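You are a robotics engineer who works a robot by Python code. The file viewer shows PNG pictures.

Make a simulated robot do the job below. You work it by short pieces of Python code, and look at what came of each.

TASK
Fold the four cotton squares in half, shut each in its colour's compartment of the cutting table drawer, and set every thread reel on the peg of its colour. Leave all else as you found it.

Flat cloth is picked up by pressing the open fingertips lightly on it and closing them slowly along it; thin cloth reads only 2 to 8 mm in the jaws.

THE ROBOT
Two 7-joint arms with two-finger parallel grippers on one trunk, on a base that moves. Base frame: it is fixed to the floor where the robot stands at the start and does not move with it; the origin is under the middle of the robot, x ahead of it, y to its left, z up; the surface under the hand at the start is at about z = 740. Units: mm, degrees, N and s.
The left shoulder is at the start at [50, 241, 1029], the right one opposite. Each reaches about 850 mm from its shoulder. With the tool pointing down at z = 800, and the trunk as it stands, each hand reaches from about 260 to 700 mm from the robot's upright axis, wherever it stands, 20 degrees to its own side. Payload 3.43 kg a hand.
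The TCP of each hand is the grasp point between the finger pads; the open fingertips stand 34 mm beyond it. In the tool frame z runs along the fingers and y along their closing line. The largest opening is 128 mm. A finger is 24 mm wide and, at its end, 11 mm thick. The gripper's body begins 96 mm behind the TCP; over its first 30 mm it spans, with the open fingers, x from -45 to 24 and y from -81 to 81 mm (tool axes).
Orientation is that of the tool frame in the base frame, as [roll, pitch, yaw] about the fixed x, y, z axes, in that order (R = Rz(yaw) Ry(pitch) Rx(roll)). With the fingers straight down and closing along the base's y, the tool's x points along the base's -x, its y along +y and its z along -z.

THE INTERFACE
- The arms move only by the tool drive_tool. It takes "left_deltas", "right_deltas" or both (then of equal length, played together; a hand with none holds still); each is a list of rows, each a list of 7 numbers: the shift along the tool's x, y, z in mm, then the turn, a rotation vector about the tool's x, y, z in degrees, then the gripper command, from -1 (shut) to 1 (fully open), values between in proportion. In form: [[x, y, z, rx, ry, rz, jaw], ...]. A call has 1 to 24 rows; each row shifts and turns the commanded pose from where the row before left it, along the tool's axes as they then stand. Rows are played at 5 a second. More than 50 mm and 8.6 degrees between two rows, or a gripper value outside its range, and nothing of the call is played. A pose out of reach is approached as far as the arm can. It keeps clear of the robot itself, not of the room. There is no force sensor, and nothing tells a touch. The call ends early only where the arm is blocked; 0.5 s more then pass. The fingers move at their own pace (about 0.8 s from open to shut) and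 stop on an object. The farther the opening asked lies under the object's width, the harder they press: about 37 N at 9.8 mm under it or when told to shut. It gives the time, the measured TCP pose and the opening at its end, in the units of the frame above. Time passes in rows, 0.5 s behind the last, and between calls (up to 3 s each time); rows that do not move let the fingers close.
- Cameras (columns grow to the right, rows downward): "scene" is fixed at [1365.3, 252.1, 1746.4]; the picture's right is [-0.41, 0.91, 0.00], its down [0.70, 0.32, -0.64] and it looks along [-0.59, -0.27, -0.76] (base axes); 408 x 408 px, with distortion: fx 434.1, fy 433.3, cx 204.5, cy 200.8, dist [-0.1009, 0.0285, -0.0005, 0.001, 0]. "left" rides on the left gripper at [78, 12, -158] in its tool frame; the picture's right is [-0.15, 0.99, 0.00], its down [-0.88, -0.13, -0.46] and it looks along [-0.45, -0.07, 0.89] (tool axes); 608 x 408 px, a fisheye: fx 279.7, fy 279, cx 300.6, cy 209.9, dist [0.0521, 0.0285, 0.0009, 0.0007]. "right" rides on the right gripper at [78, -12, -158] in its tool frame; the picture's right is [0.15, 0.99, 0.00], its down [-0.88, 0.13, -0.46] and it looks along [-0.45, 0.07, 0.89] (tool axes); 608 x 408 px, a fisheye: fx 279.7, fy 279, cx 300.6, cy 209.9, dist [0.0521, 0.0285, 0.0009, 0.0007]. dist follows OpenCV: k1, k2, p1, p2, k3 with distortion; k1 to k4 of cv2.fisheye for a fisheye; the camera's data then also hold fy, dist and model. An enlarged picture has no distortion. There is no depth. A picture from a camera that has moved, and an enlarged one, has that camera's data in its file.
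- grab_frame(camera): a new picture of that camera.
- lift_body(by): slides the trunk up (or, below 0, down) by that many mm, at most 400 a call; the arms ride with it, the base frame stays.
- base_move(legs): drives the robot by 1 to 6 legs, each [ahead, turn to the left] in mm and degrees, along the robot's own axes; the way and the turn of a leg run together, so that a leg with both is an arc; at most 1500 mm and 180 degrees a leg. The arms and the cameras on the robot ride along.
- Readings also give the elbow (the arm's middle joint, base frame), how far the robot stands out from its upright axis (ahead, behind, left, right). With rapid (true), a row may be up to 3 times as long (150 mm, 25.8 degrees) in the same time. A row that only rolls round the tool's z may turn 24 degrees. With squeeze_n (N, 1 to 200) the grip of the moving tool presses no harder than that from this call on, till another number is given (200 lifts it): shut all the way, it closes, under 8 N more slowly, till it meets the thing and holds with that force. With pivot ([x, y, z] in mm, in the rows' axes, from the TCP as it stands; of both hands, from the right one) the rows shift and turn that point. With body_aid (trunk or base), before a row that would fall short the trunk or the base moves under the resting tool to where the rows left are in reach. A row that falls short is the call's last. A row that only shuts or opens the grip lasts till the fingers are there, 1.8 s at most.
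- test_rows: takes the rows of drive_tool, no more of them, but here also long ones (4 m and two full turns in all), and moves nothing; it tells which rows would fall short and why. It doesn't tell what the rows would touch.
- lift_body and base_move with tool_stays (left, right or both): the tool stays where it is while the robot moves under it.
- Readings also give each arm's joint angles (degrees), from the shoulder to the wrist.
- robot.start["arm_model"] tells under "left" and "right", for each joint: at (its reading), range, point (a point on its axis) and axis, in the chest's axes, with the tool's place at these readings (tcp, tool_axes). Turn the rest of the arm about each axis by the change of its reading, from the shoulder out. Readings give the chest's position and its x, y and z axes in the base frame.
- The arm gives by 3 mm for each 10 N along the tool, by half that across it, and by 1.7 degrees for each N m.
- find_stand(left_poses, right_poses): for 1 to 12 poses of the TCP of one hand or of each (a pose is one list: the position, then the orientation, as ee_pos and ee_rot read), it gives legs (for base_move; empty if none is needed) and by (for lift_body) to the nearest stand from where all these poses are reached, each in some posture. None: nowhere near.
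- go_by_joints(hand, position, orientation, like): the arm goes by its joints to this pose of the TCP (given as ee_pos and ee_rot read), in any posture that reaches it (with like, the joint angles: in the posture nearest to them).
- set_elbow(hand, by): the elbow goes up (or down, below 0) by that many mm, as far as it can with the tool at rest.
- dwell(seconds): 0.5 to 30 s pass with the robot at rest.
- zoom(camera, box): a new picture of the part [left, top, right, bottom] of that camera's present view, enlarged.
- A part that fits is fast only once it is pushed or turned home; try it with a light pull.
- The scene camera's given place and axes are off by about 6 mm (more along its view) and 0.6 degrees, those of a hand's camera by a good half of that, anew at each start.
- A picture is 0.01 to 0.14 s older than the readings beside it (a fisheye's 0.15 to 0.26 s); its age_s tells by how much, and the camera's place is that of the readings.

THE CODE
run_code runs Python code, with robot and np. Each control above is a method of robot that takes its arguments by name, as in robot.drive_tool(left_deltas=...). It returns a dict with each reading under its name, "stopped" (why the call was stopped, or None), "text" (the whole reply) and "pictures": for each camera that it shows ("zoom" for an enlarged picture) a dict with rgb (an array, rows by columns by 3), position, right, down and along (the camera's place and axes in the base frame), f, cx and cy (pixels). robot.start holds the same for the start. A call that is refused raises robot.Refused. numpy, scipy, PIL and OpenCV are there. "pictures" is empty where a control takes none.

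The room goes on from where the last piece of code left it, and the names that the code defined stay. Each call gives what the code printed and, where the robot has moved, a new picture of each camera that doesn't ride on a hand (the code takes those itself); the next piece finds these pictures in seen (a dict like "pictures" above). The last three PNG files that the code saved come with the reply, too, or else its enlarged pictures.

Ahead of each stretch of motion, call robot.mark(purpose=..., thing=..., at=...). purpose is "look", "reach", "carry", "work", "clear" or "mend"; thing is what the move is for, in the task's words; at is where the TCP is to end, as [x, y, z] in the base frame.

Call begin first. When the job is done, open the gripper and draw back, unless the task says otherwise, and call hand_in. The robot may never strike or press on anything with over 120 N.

Request:
begin()

```text
The code runs in /workdir/runs/start0.
time_s: 0.0
left_ee_pos: [471.4, 305.6, 800.0]
left_ee_rot: [-180.0, 0.0, -179.9]
left_gripper_width: 128.1
left_joint angles: [89.1, 57.1, -87.4, 99.3, -90.2, 91.8, -137.7]
left_elbow: [235.5, 492.1, 1024.8]
right_ee_pos: [485.7, -150.1, 833.8]
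right_ee_rot: [-179.9, 0.0, 180.0]
right_gripper_width: 128.2
right_joint angles: [82.6, 32.4, -72.3, 93.6, -95.5, 104.0, -120.5]
right_elbow: [319.7, -390.9, 1001.5]
trunk travel left (down, up): [-200.0, 201.0]
robot x, y, heading: [-1.0, 3.2, -0.1]
stands out: [532.0, 280.0, 554.0, 460.0]
chest position: [0.8, 0.7, 1028.1]
chest axes: [[1.0, 0.0, 0.0], [0.0, 1.0, 0.0], [0.0, 0.0, 1.0]]
at 0 s; pictures: scene
```

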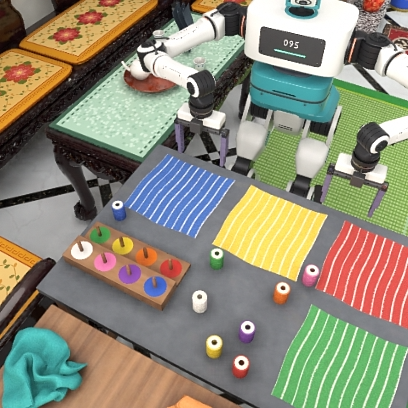

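```python
import numpy as np, cv2
from PIL import Image
print(robot.start.keys())
print(robot.start['arm_model'])
def save(p,name,scale=1):
    im=Image.fromarray(p['rgb'])
    if scale!=1: im=im.resize((int(im.width*scale),int(im.height*scale)),Image.LANCZOS)
    im.save(name)
P={}
for c in ['scene','left','right']:
    r=robot.grab_frame(camera=c)
    P[c]=r['pictures'][c]
    print({k:v for k,v in P[c].items() if k!='rgb'})
    save(P[c],c+'.png',2.5 if c=='scene' else 2)
```

```text
dict_keys(['stopped', 'text', 'time_s', 'left_ee_pos', 'left_ee_rot', 'left_gripper_width', 'left_joint angles', 'left_elbow', 'right_ee_pos', 'right_ee_rot', 'right_gripper_width', 'right_joint angles', 'right_elbow', 'trunk travel left (down, up)', 'robot x, y, heading', 'stands out', 'chest position', 'chest axes', 'pictures', 'arm_model'])
{'left': {'at': [89.06, 57.08, -87.41, 99.28, -90.2, 91.83, -137.72], 'range': [[-66.0, 170.0], [-23.0, 147.0], [-147.0, 147.0], [2.0, 144.0], [-164.0, 164.0], [-115.0, 115.0], [-172.0, 172.0]], 'point': [[50.0, 176.7, 0.0], [50.0, 241.1, 0.0], [100.5, 319.2, -0.8], [235.2, 490.5, -2.1], [319.8, 440.9, 0.9], [470.8, 304.0, 7.5], [470.8, 303.9, -47.5]], 'axis': [[0.0, -1.0, 0.0], [0.0164, 0.0, 0.9999], [-0.5434, -0.8394, 0.0089], [0.0215, -0.0246, -0.9995], [-0.7405, 0.6712, -0.0324], [0.6716, 0.7409, -0.0003], [-0.0001, 0.0005, 1.0]], 'slides': [False, False, False, False, False, False, False], 'tcp': [470.9, 303.8, -228.5], 'tool_axes': [[-1.0, -0.0016, -0.0001], [-0.0016, 1.0, -0.0005], [0.0001, -0.0005, -1.0]]}, 'right': {'at': [82.6, 32.41, -72.35, 93.6, -95.55, 103.96, -120.45], 'range': [[-66.0, 170.0], [-23.0, 147.0], [-147.0, 147.0], [2.0, 144.0], [-164.0, 164.0], [-115.0, 115.0], [-172.0, 172.0]], 'point': [[50.0, -176.8, 0.0], [50.0, -241.2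, 0.0], [127.9, -291.0, -10.1], [320.4, -391.2, -29.0], [385.1, -320.6, -7.7], [485.4, -149.9, 41.5], [485.4, -149.9, -13.5]], 'axis': [[0.0, -1.0, 0.0], [-0.1287, 0.0, -0.9917], [0.8372, -0.536, -0.1087], [-0.0385, -0.256, 0.9659], [0.4919, 0.8366, 0.2414], [-0.862, 0.5069, -0.0001], [0.0001, 0.0001, -1.0]], 'slides': [False, False, False, False, False, False, False], 'tcp': [485.4, -149.9, -194.5], 'tool_axes': [[-1.0, 0.0001, -0.0001], [0.0001, 1.0, 0.0001], [0.0001, 0.0001, -1.0]]}}
{'position': array([1365.3,  252.1, 1746.4]), 'right': array([-0.4138,  0.9104,  0.    ]), 'down': array([ 0.6957,  0.3162, -0.6449]), 'along': array([-0.5871, -0.2669, -0.7642]), 'f': 434.1, 'cx': 204.5, 'cy': 200.8, 'fy': 433.3, 'dist': array([-0.1009,  0.0285, -0.0005,  0.001 ,  0.    ]), 'model': 'radial', 'age_s': 0.049}
{'position': array([393.3, 315.5, 958.8]), 'right': array([ 1.446e-01,  9.895e-01, -7.000e-04]), 'down': array([ 0.8807, -0.1284,  0.4559]), 'along': array([ 0.451 , -0.0666, -0.89  ]), 'f': 279.7, 'cx': 300.6, 'cy': 209.9, 'fy': 279.0, 'dist': array([0.0521, 0.0285, 0.0009, 0.0007]), 'model': 'fisheye', 'age_s': 0.218}
{'position': array([ 408.5, -161.1,  992.1]), 'right': array([-1.457e-01,  9.893e-01, -1.000e-04]), 'down': array([0.8802, 0.1297, 0.4564]), 'along': array([ 0.4516,  0.0664, -0.8898]), 'f': 279.7, 'cx': 300.6, 'cy': 209.9, 'fy': 279.0, 'dist': array([0.0521, 0.0285, 0.0009, 0.0007]), 'model': 'fisheye', 'age_s': 0.174}
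at 0 s; pictures: scene.png, left.png, right.png
```

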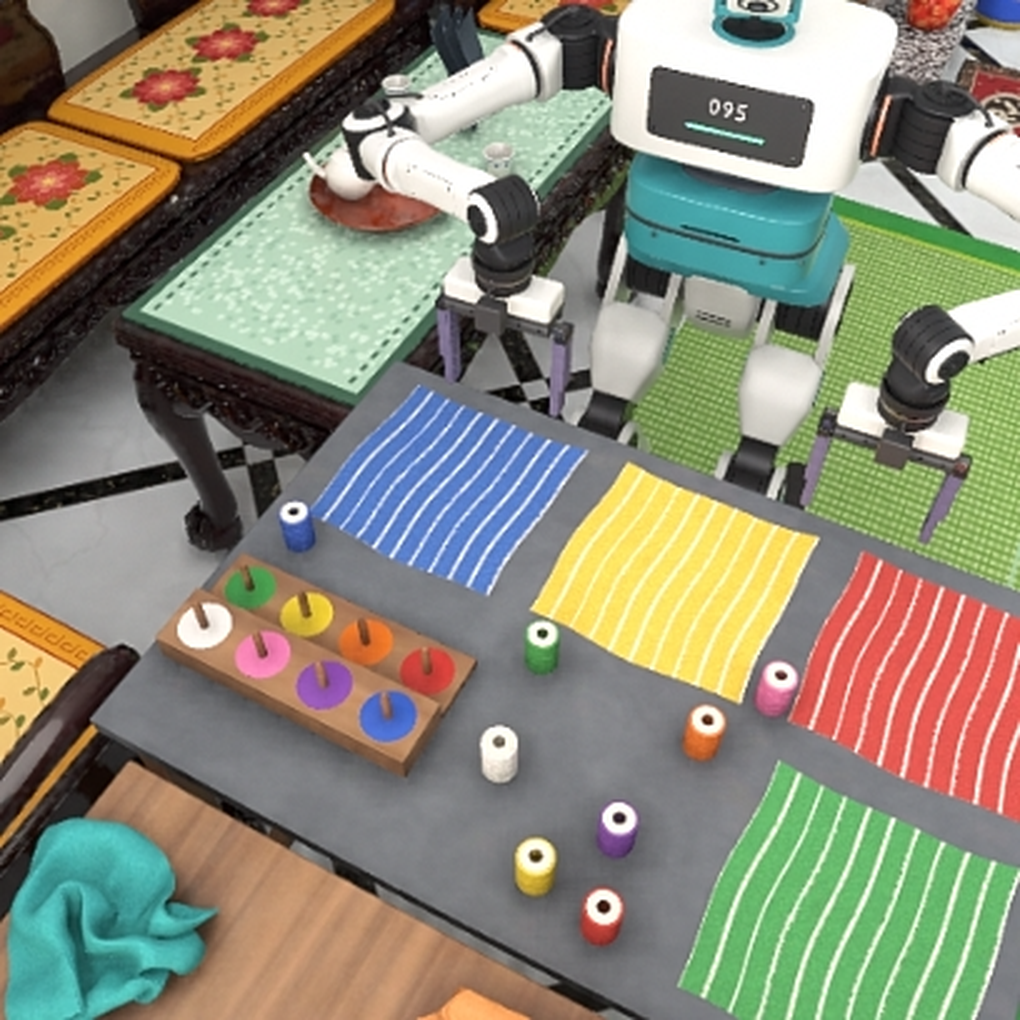

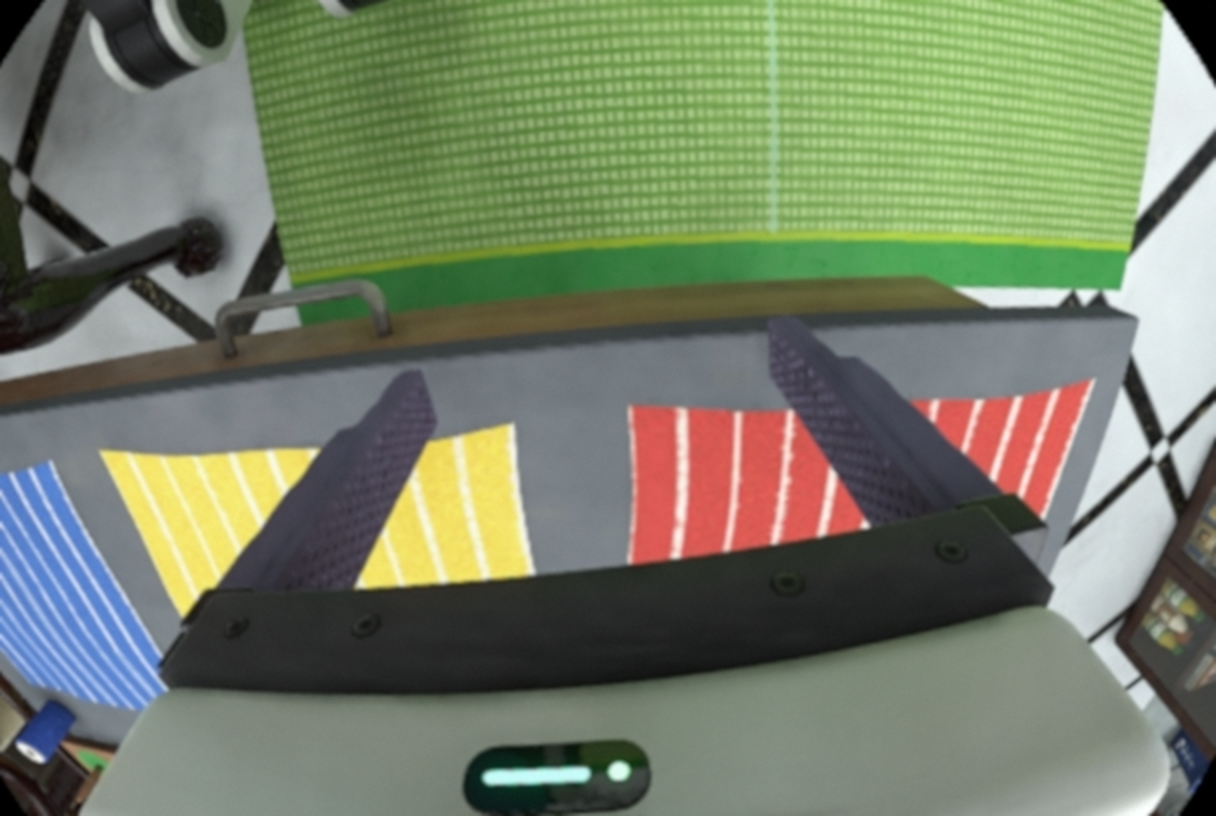

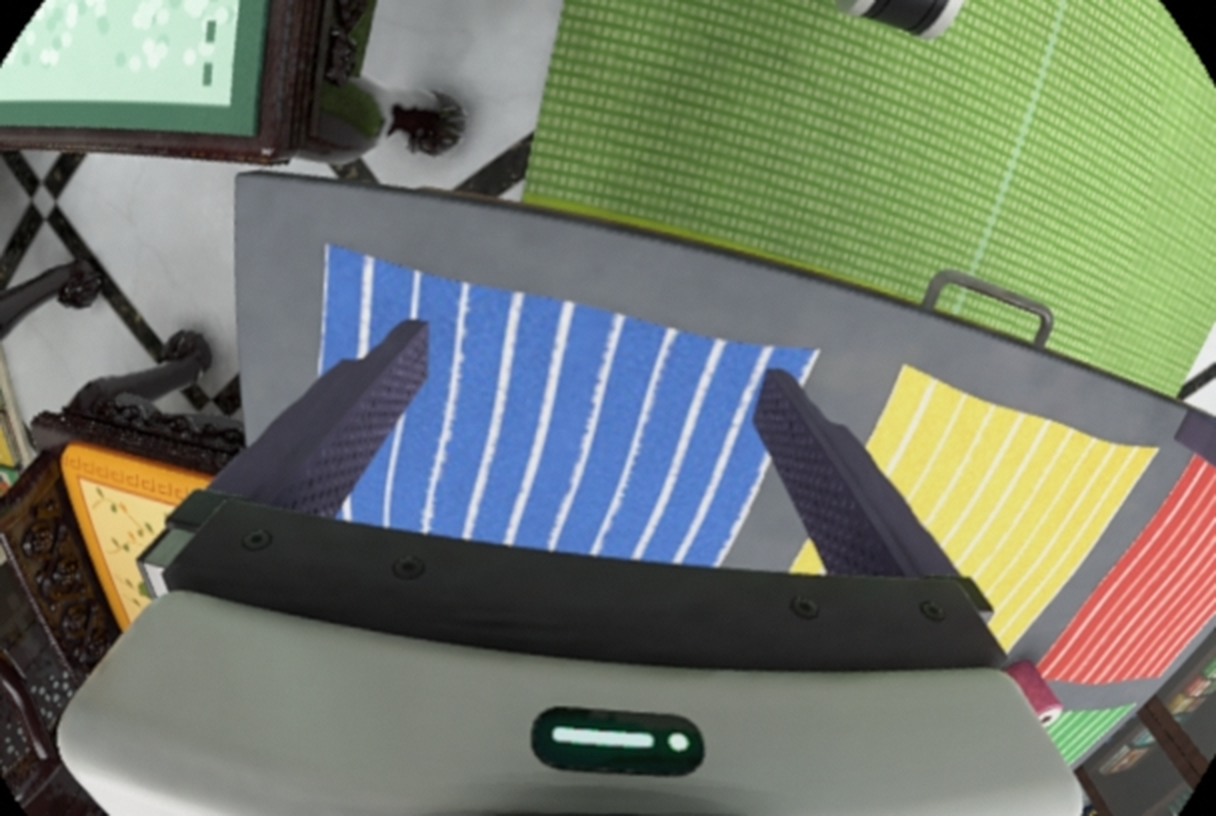

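```python
from scipy.spatial.transform import Rotation as Rot
np.set_printoptions(precision=1,suppress=True,linewidth=150)
def camR(p): 
    R=np.array([p['right'],p['down'],p['along']],float).T
    u,s,vt=np.linalg.svd(R); return u@vt
def Kof(p): return np.array([[p['f'],0,p['cx']],[0,p.get('fy',p['f']),p['cy']],[0,0,1.]])
def rays(p,uv):
    uv=np.array(uv,float).reshape(-1,1,2)
    m=p.get('model')
    if m=='fisheye': n=cv2.fisheye.undistortPoints(uv,Kof(p),np.array(p['dist'],float))
    elif m=='radial': n=cv2.undistortPointsIter(uv,Kof(p),np.array(p['dist'],float),None,None,(3,50,1e-9))
    else: n=cv2.undistortPoints(uv,Kof(p),None)
    n=n.reshape(-1,2); d=np.c_[n,np.ones(len(n))]@camR(p).T
    return d/np.linalg.norm(d,axis=1,keepdims=True)
def onz(p,uv,z):
    d=rays(p,uv); o=np.array(p['position'],float)
    return o+d*((z-o[2])/d[:,2])[:,None]
def proj(p,X):
    X=np.array(X,float).reshape(-1,3); c=(X-np.array(p['position']))@camR(p)
    m=p.get('model')
    if m=='fisheye':
        r=np.hypot(c[:,0],c[:,1])+1e-12; th=np.arctan2(r,c[:,2]); k=p['dist']
        td=th*(1+k[0]*th**2+k[1]*th**4+k[2]*th**6+k[3]*th**8)
        return np.c_[p['f']*td*c[:,0]/r+p['cx'],p['fy']*td*c[:,1]/r+p['cy']]
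    d=np.array(p['dist'],float) if m=='radial' else None
    return cv2.projectPoints(c.reshape(-1,1,3),np.zeros(3),np.zeros(3),Kof(p),d)[0].reshape(-1,2)
def tri(obs):
    A=np.zeros((3,3));b=np.zeros(3);L=[]
    for p,uv in obs:
        d=rays(p,[uv])[0];o=np.array(p['position']);M=np.eye(3)-np.outer(d,d);A+=M;b+=M@o;L.append((M,o))
    X=np.linalg.solve(A,b); return X,np.array([np.linalg.norm(M@(X-o)) for M,o in L])
def ortho(p,x0,x1,y0,y1,z,res=1.0,grid=50):
    # top view: up=+x , left=+y
    xs=np.arange(x1,x0,-res);ys=np.arange(y1,y0,-res)
    Y,X=np.meshgrid(ys,xs);pts=np.c_[X.ravel(),Y.ravel(),np.full(X.size,z)]
    uv=proj(p,pts).astype(np.float32)
    im=cv2.remap(p['rgb'],uv[:,0].reshape(X.shape),uv[:,1].reshape(X.shape),cv2.INTER_CUBIC)
    im=np.ascontiguousarray(im)
    if grid:
        ov=im.copy()
        for x in range(int(np.ceil(x0/grid))*grid,int(x1),grid):
            r=int(round((x1-x)/res));cv2.line(ov,(0,r),(im.shape[1],r),(0,0,0),1);cv2.putText(im,str(x),(2,r-2),0,0.4,(255,0,255),1);cv2.putText(ov,str(x),(2,r-2),0,0.4,(255,0,255),1)
        for y in range(int(np.ceil(y0/grid))*grid,int(y1),grid):
            c=int(round((y1-y)/res));cv2.line(ov,(c,0),(c,im.shape[0]),(0,0,0),1);cv2.putText(im,str(y),(c+2,12),0,0.4,(255,0,255),1);cv2.putText(ov,str(y),(c+2,12),0,0.4,(255,0,255),1)
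        im=cv2.addWeighted(im,0.7,ov,0.3,0)
    return im
def sv(im,name): Image.fromarray(im).save(name)
sv(ortho(P['scene'],350,1100,-450,650,740,1.0),'o1.png')
sv(ortho(P['left'],300,800,-350,650,740,1.0),'o2.png')
sv(ortho(P['right'],300,800,-450,550,740,1.0),'o3.png')
```

```text
at 0 s; pictures: o1.png, o2.png, o3.png
```

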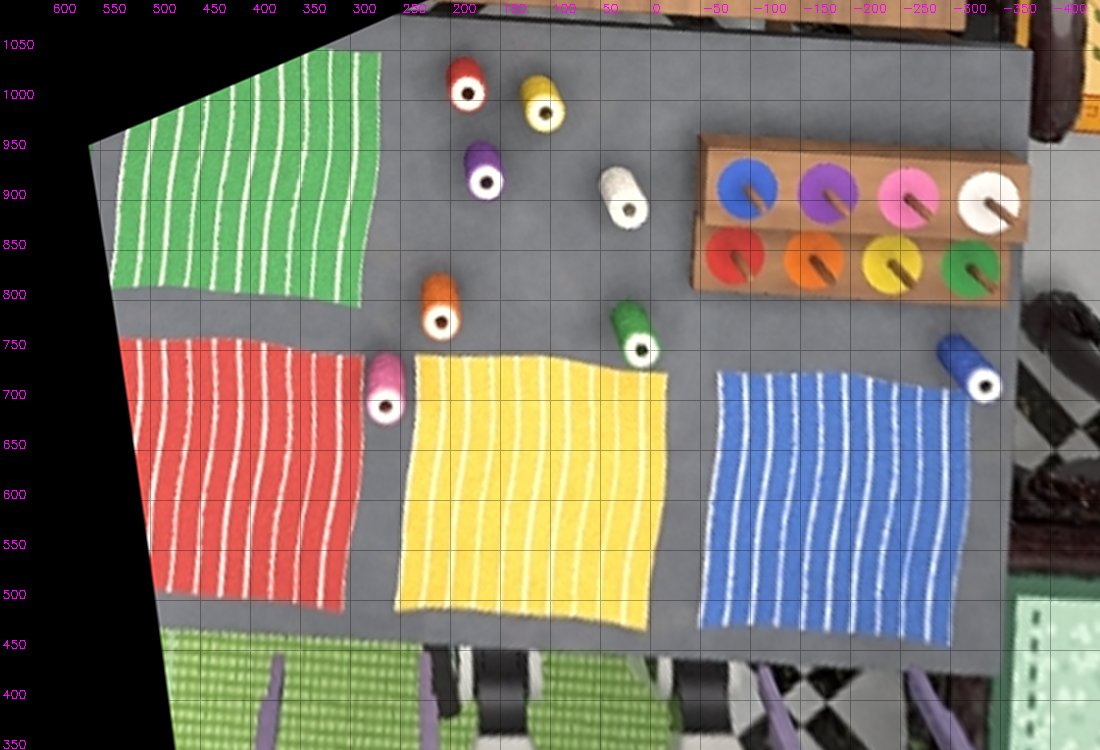

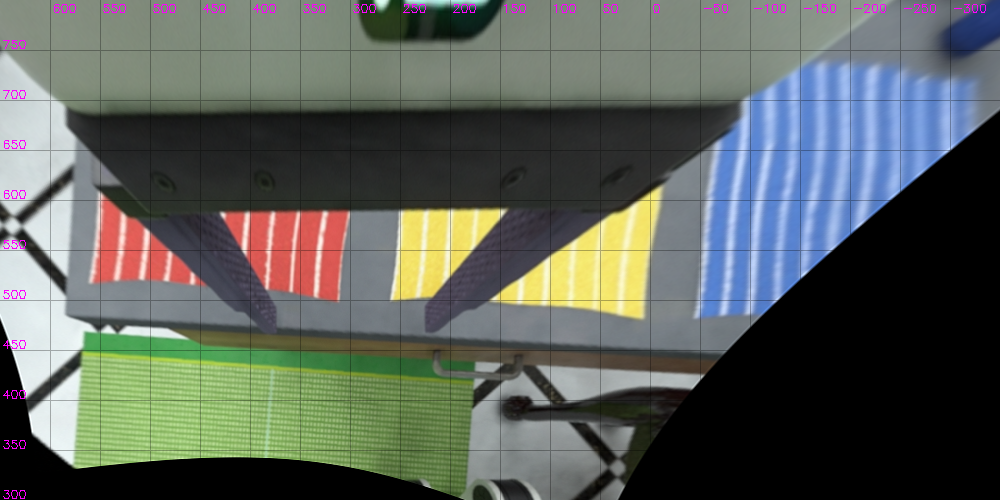

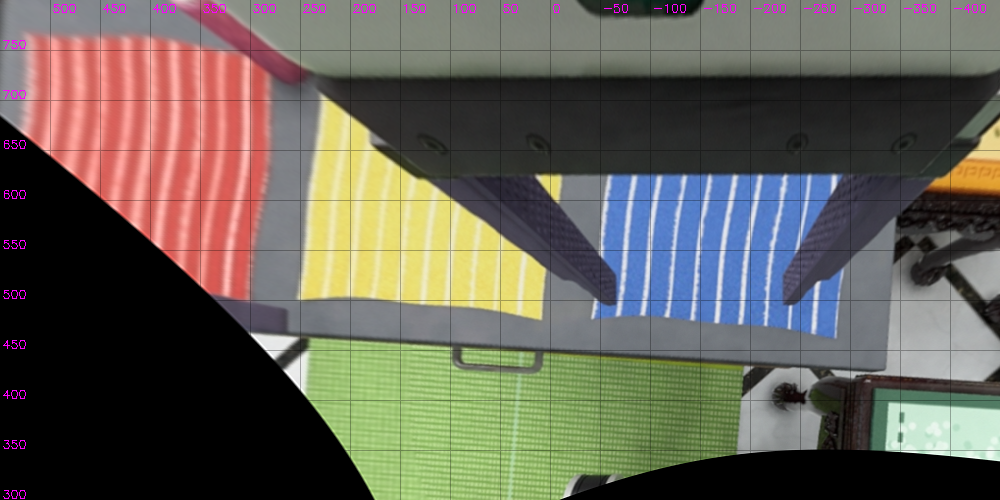

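```python
def Z(c,box,name=None):
    r=robot.zoom(camera=c,box=box); p=r['pictures']['zoom']
    if name: save(p,name)
    return p
zl=Z('left',[80,100,220,220],'zl.png'); zr=Z('right',[430,100,570,220],'zr.png'); zb=Z('scene',[55,195,205,325],'zb.png')
for p in (zl,zr,zb): print(p['rgb'].shape,{k:v for k,v in p.items() if k!='rgb'})
```

```text
(608, 608, 3) {'position': array([393.3, 315.5, 958.8]), 'right': array([ 0.1,  1. , -0. ]), 'down': array([ 0.9, -0.1,  0.5]), 'along': array([ 0.5, -0.1, -0.9]), 'f': 867.9, 'cx': 863.7, 'cy': 500.8, 'age_s': 0.218}
(608, 608, 3) {'position': array([ 408.5, -161.1,  992.1]), 'right': array([-0.1,  1. , -0. ]), 'down': array([0.9, 0.1, 0.5]), 'along': array([ 0.5,  0.1, -0.9]), 'f': 713.3, 'cx': -351.1, 'cy': 482.9, 'age_s': 0.174}
(408, 408, 3) {'position': array([1365.3,  252.1, 1746.4]), 'right': array([-0.4,  0.9,  0. ]), 'down': array([ 0.7,  0.3, -0.6]), 'along': array([-0.6, -0.3, -0.8]), 'f': 1155.7, 'cx': 406.5, 'cy': 42.4, 'age_s': 0.049}
at 0 s; pictures: zl.png, zr.png, zb.png
```

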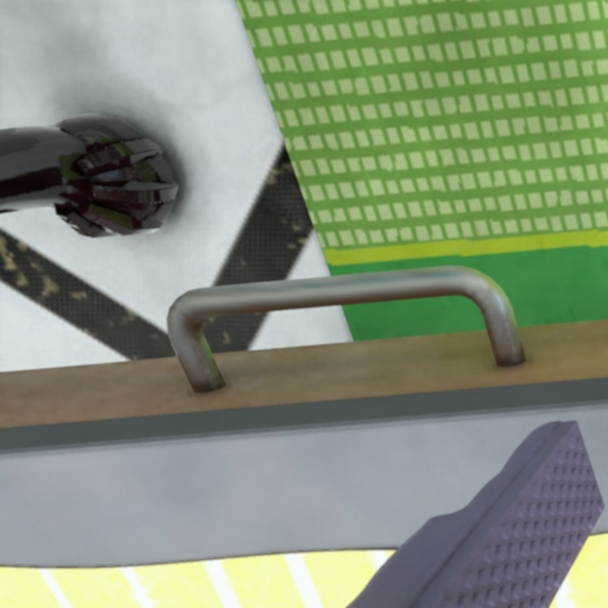

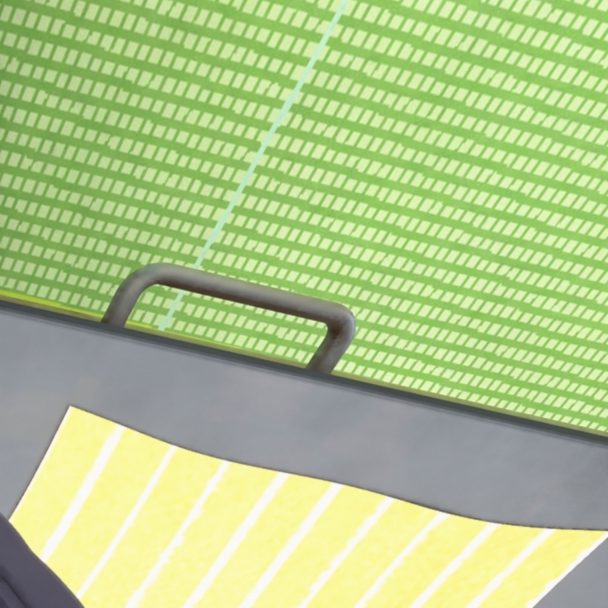

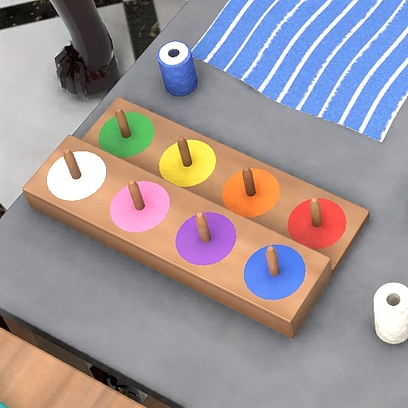

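```python
print('handle',tri([(zl,(186,306)),(zr,(143,274))]),tri([(zl,(484,284)),(zr,(346,319))]))
# cloth corners
def pl(u,v): return (u/2-.25,v/2-.25)
def ps(u,v): return ((u+.5)/2.5-.5,(v+.5)/2.5-.5)
print('yellow near right',tri([(P['left'],pl(101,450)),(P['right'],pl(904,364))]),onz(P['scene'],[ps(627,462)],740))
print('yellow near left',tri([(P['left'],pl(514,423)),(P['right'],pl(1159,448))]),onz(P['scene'],[ps(819,538)],740))
print('blue near left',tri([(P['left'],pl(51,461)),(P['right'],pl(819,350))]),onz(P['scene'],[ps(587,451)],740))
for z in (zl,):
    print(onz(zl,[(208,386),(510,359)],660), onz(zl,[(0,453),(608,404),(0,428),(608,379)],740))
za=Z('scene',[185,235,253,303],'za.png');zc=Z('scene',[195,315,263,383],'zc.png');zd=Z('scene',[262,250,330,318],'zd.png')
```

```text
handle (array([437.2,  70.8, 659.4]), array([1.5, 1.5])) (array([444. , 175.5, 658.3]), array([0.4, 0.4]))
yellow near right (array([481. ,   9.3, 740.1]), array([0.4, 0.4])) [[471.4   4.2 740. ]]
yellow near left (array([502. , 259.4, 735.9]), array([0.1, 0.1])) [[491.1 255.8 740. ]]
blue near left (array([481.7, -41.8, 741.7]), array([0.5, 0.5])) [[474.7 -48.5 740. ]]
[[464.2  64.7 660. ]
 [470.2 176.4 660. ]] [[455.2  65.6 740. ]
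 [465.4 235.5 740. ]
 [448.3  70.1 740. ]
 [458.6 237.5 740. ]]
at 0 s; pictures: za.png, zc.png, zd.png
```

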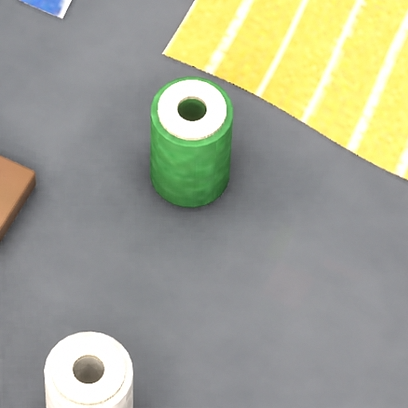

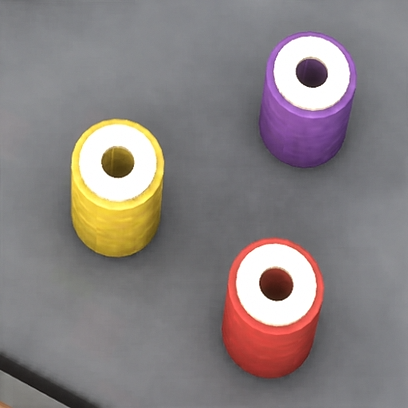

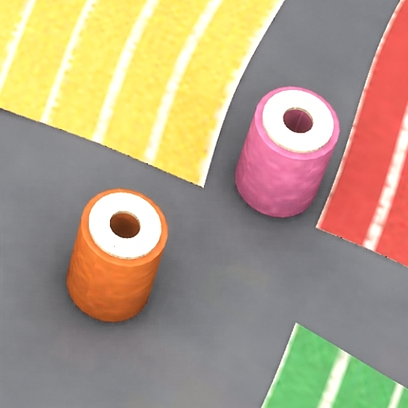

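```python
z1=Z('scene',[225,50,361,200]); save(z1,'z1.png',2.2)
z2=Z('left',[0,0,200,140],'z2.png'); z3=Z('left',[400,100,608,260],'z3.png')
```

```text
at 0 s; pictures: z1.png, z2.png, z3.png
```

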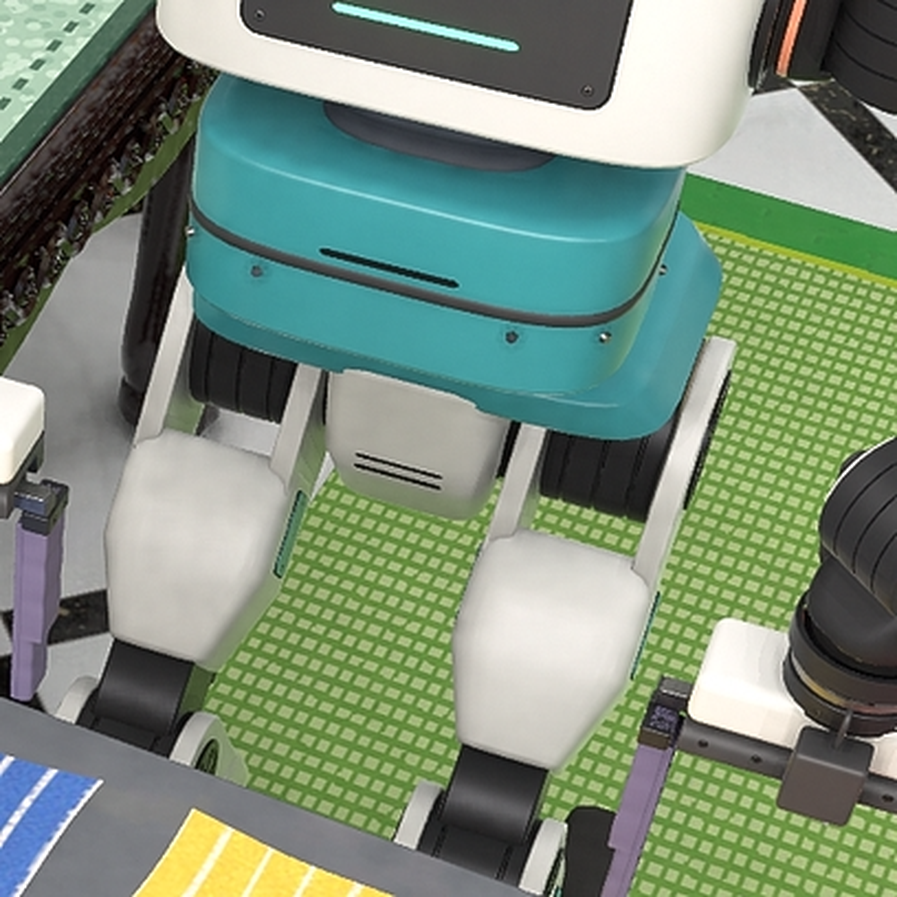

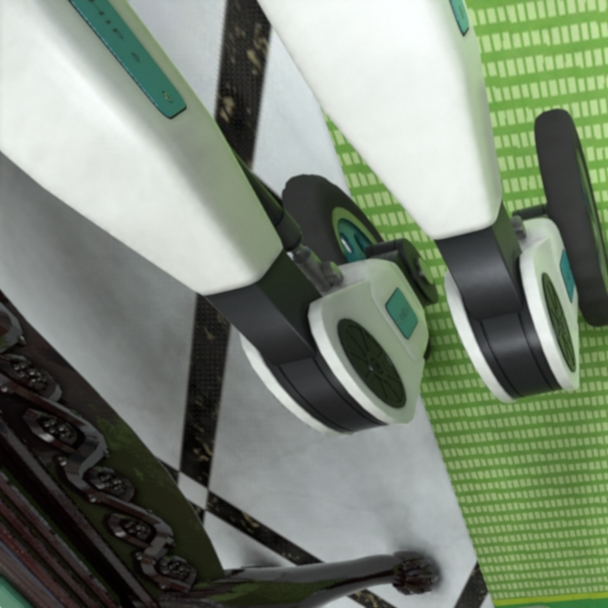

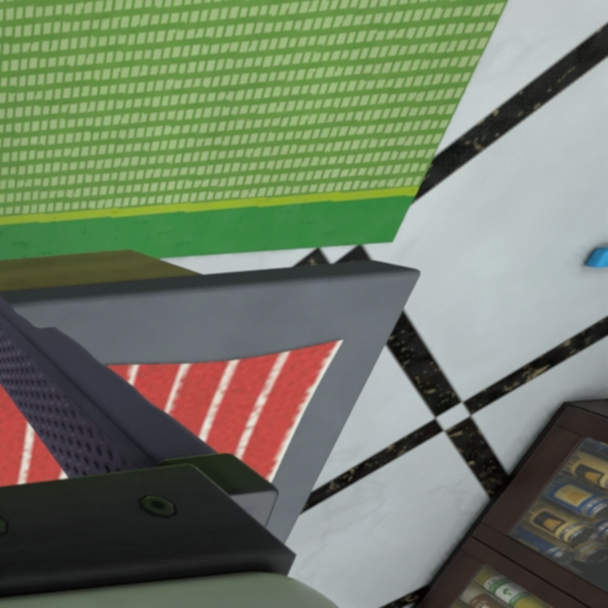

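```python
def symtri(p,uvL,uvR):
    dL=rays(p,[uvL])[0];dR=rays(p,[uvR])[0]*[1,-1,1];oL=np.array(p['position']);oR=oL*[1,-1,1]
    A=np.zeros((3,3));b=np.zeros(3)
    for d,o in((dL,oL),(dR,oR)):
        M=np.eye(3)-np.outer(d,d);A+=M;b+=M@o
    return np.linalg.solve(A,b)
f=lambda u,v:(u/2.2,v/2.2)
print('pelvis screws',symtri(z1,f(511,338),f(257,271)))
print('chest screws',symtri(z1,f(587,91),f(260,15)))
print('thigh end',symtri(z1,f(548,773),f(113,637)),symtri(z1,f(462,745),f(196,662)))
print('thigh top',symtri(z1,f(640,572),f(165,430)),symtri(z1,f(520,535),f(275,475)))
print('thigh end by hand cam',tri([(z1,f(113,637)),(z2,(205,294))]),tri([(z1,f(462,745)),(z2,(437,238))]))
# drawer front corner on plane of the front
def onplane(p,uv,n,q):
    d=rays(p,uv);o=np.array(p['position']);n=np.array(n,float);return o+d*((np.array(q)-o)@n/(d@n))[:,None]
nf=[0.998,-0.058,0]
print(onplane(z3,[(131,251),(207,274)],nf,[467,120,660]))
print(onz(z3,[(420,270)],740),onz(P['right'],[pl(237,178)],740),onplane(P['right'],[pl(420,188)],nf,[467,120,660]))
print(onplane(zl,[(0,428),(608,379),(0,453),(608,404)],nf,[459,120,660]))
```

```text
pelvis screws [181.3  74.9 869.9]
chest screws [ 191.    87.2 1033.2]
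thigh end [148.6 155.  519.3] [143.   95.2 514.7]
thigh top [ 31.8 168.5 608.4] [ 30.1  85.9 602.3]
thigh end by hand cam (array([  94.2, -172.3,  458.9]), array([4.7, 4.7])) (array([ 93.8,  91.9, 459. ]), array([5.4, 5.4]))
[[490.2 519.3 622.3]
 [490.5 523.7 690.9]]
[[485.3 585.2 740. ]] [[ 432.5 -334.2  740. ]] [[ 444.  -275.3  624.3]]
[[454.5  42.5 715.4]
 [465.4 229.5 717.5]
 [455.7  63.5 738.1]
 [465.7 235.3 739.2]]
at 0 s; pictures: none, as the robot has not moved
```

```python
print('side table corner',tri([(P['scene'],ps(356,405)),(P['right'],pl(253,137))]))
sv(ortho(P['scene'],-1500,700,-1300,900,0,2.5,200),'o1.png')
z2=Z('right',[160,130,260,230],'z2.png'); z3=Z('left',[350,130,450,230],'z3.png')
```

```text
side table corner (array([ 414.9, -426.2,  603.7]), array([10.8, 10.8]))
at 0 s; pictures: o1.png, z2.png, z3.png
```

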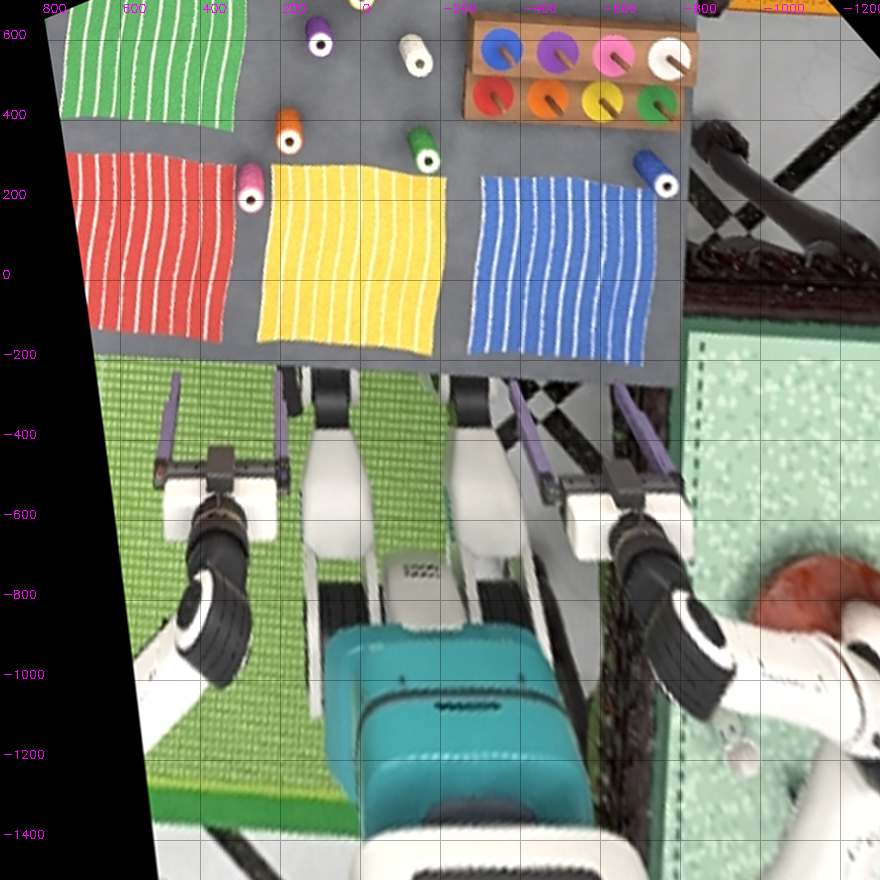

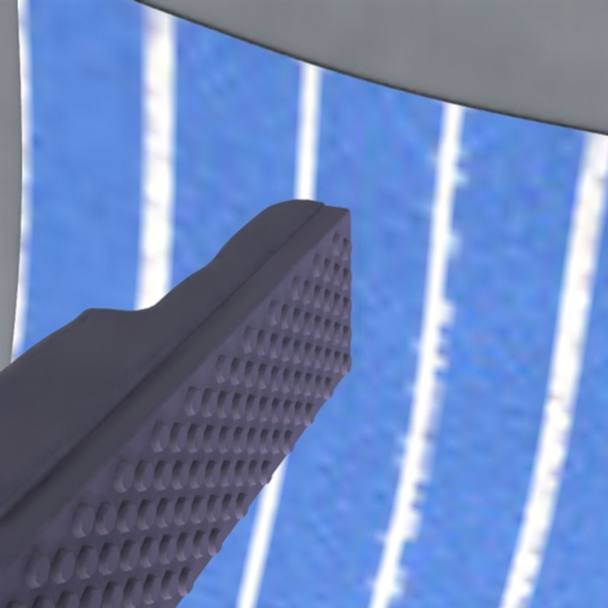

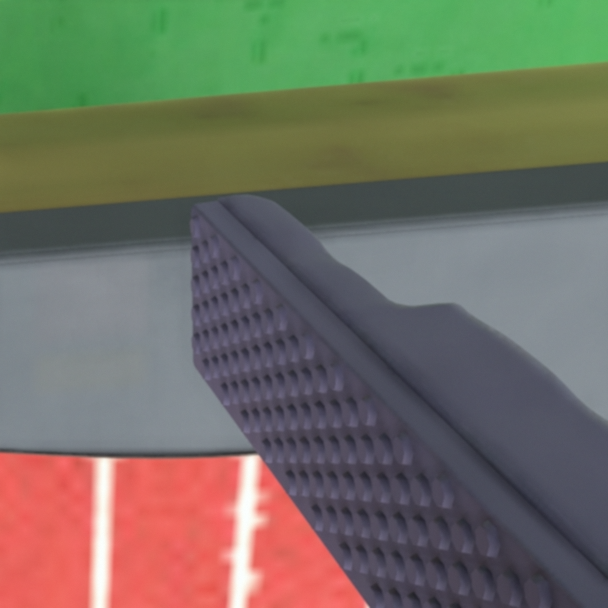

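```python
from PIL import ImageDraw
ST=dict(robot.start)
def pose(h,st=None):
    st=st or ST
    return np.array(st[h+'_ee_pos'],float),Rot.from_euler('xyz',st[h+'_ee_rot'],degrees=True).as_matrix()
def look(c,X,half=None,base=None):
    p=base or P[c]; H,W=p['rgb'].shape[:2]
    half=half or (34 if c=='scene' else 50)
    u,v=proj(p,[X])[0]
    l=int(np.clip(round(u-half),0,W-2*half));t=int(np.clip(round(v-half),0,H-2*half))
    return Z(c,[l,t,l+2*half,t+2*half])
def sheet(items,name,crop=100,scale=3,cols=4):
    # items: (pic, centre uv, [marks uv], label)
    S=crop*scale; rows=(len(items)+cols-1)//cols
    out=Image.new('RGB',(S*cols,S*rows)); org=[]
    for i,(p,c,marks,lab) in enumerate(items):
        l=int(round(c[0]-crop/2));t=int(round(c[1]-crop/2))
        im=Image.fromarray(p['rgb']).crop((l,t,l+crop,t+crop)).resize((S,S),Image.BICUBIC);d=ImageDraw.Draw(im)
        for m in marks:
            x=(m[0]-l+.5)*scale;y=(m[1]-t+.5)*scale
            d.line([x-5,y,x+5,y],fill=(255,0,255));d.line([x,y-5,x,y+5],fill=(255,0,255))
        d.text((3,3),f'{i} {lab}',fill=(255,0,0));d.rectangle([0,0,S-1,S-1],outline=(0,0,0))
        out.paste(im,((i%cols)*S,(i//cols)*S)); org.append((l,t,(i%cols)*S,(i//cols)*S,scale))
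    out.save(name); return org
def unsheet(org,i,x,y):
    l,t,ox,oy,s=org[i]; return ((x+.5-ox)/s-.5+l,(y+.5-oy)/s-.5+t)
items=[];TIP=[]
for h in ('left','right'):
    p,R=pose(h)
    for sy in (-1,1):
        cs=[p+R@[sx*12,sy*64,34] for sx in (1,-1)]
        z=look(h,np.mean(cs,0),50); uv=proj(z,cs); items.append((z,uv.mean(0),uv,f'{h} {sy}')); TIP.append((h,sy,z,cs))
orgT=sheet(items,'s1.png',crop=240,scale=2,cols=2)
items=[];TIPS=[]
for h in ('left','right'):
    p,R=pose(h)
    for sy in (-1,1):
        cs=[p+R@[sx*12,sy*yy,34] for sx in (1,-1) for yy in (64,75)]
        z=look('scene',np.mean(cs,0)); uv=proj(z,cs); items.append((z,uv.mean(0),uv,f'{h} {sy}')); TIPS.append((h,sy,z,cs))
orgS=sheet(items,'s2.png',crop=100,scale=5,cols=2)
```

```text
at 0 s; pictures: s1.png, s2.png
```

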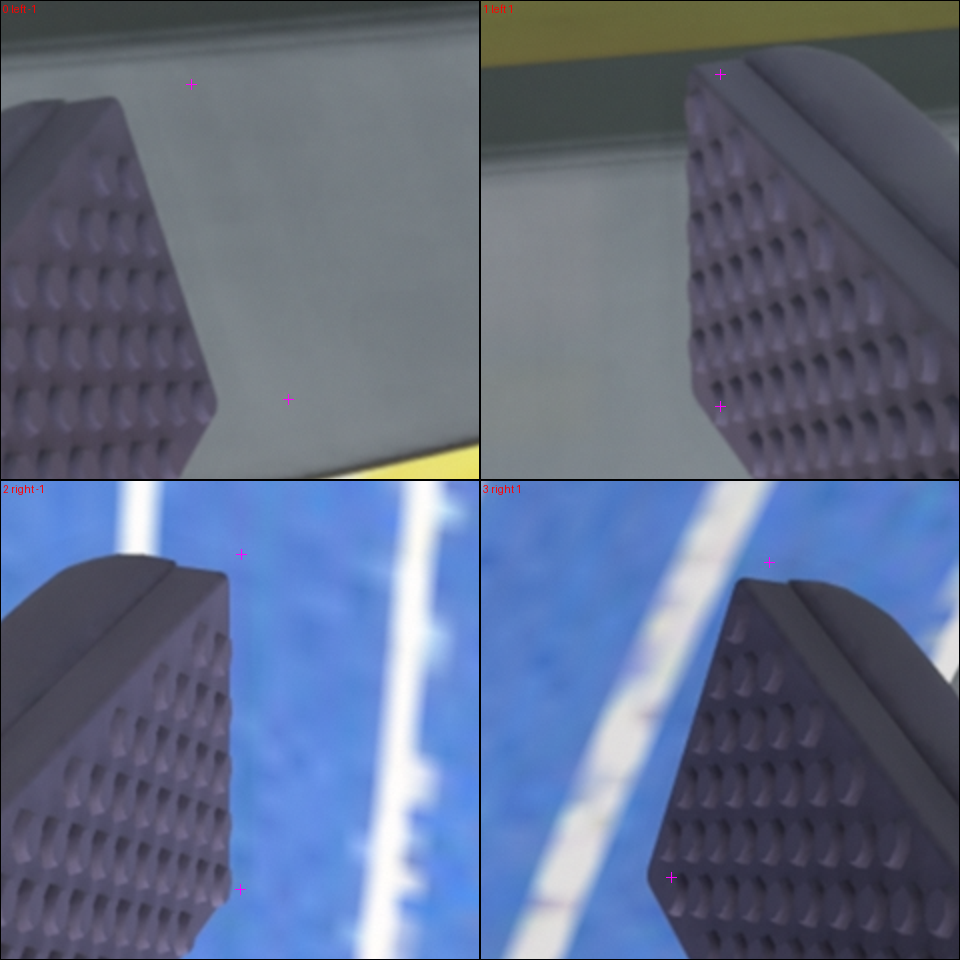

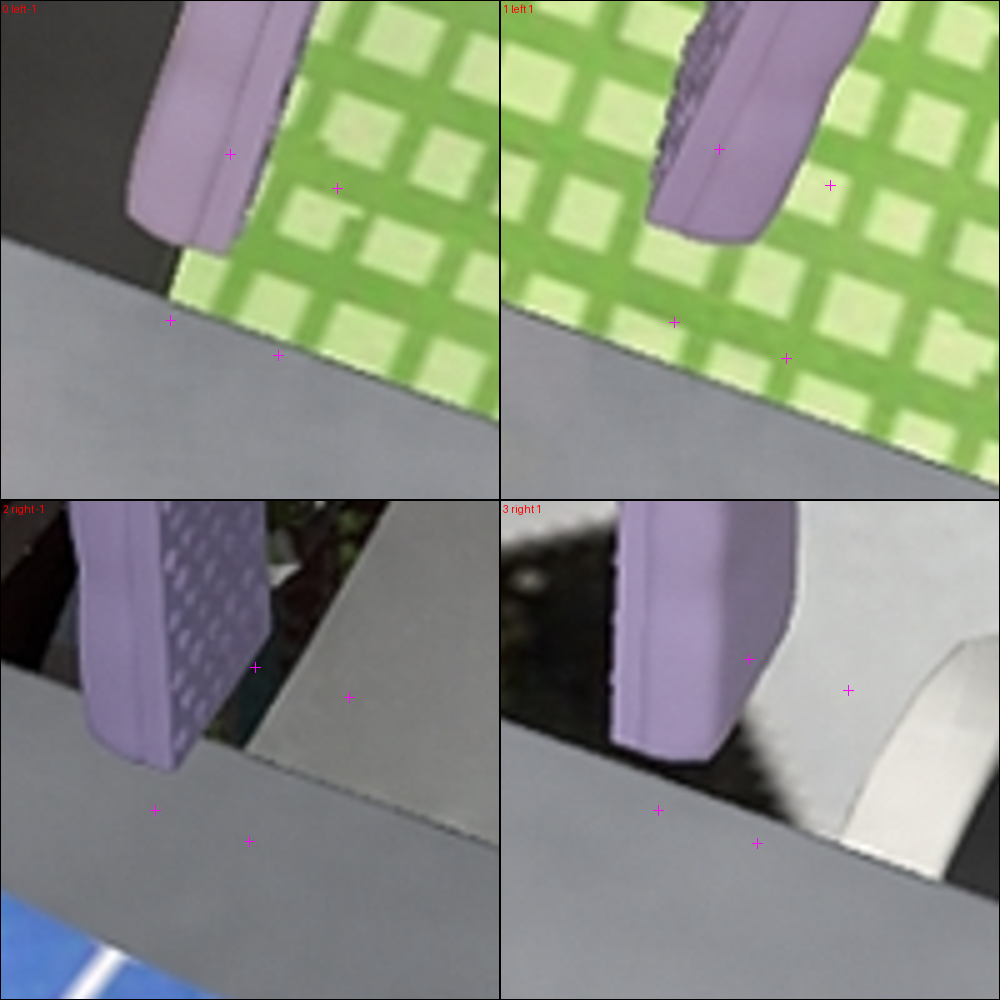

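```python
LM0={'bNR':(462,-286),'bNL':(482,-43),'yNR':(481,9),'yNL':(501,258),'rNR':(500,310),'rNL':(517,560),'rFL':(765,528),'bFR':(718,-315),'tNR':(432,-334),'tNL':(485,585),
     'bFL':(735,-62),'yFR':(734,-11),'yFL':(753,238),'rFR':(752,290),'gNR':(802,294),'gNL':(820,542),'gFR':(1053,273),'tFR':(1058,-375),'rFRx':(752,290)}
vis={'left':['bNL','yNR','yNL','rNR','rNL','bFR','tNL'],'right':['bNR','bNL','yNR','yNL','tNR','rFL','gNL'],'scene':['bNR','bNL','yNR','yNL','rNR','bFR','tNR','bFL','yFR','yFL','rFR','gNR','gNL','gFR','tFR']}
ORG={};ZP={}
for c in vis:
    items=[]
    for k in vis[c]:
        X=[*LM0[k],740]; z=look(c,X); uv=proj(z,[X]); items.append((z,uv[0],uv,k)); ZP[c,k]=z
    ORG[c]=sheet(items,f's_{c}.png',crop=100 if c=='scene' else 150,scale=3 if c=='scene' else 2,cols=4)
```

```text
at 0 s; pictures: s_left.png, s_right.png, s_scene.png
```

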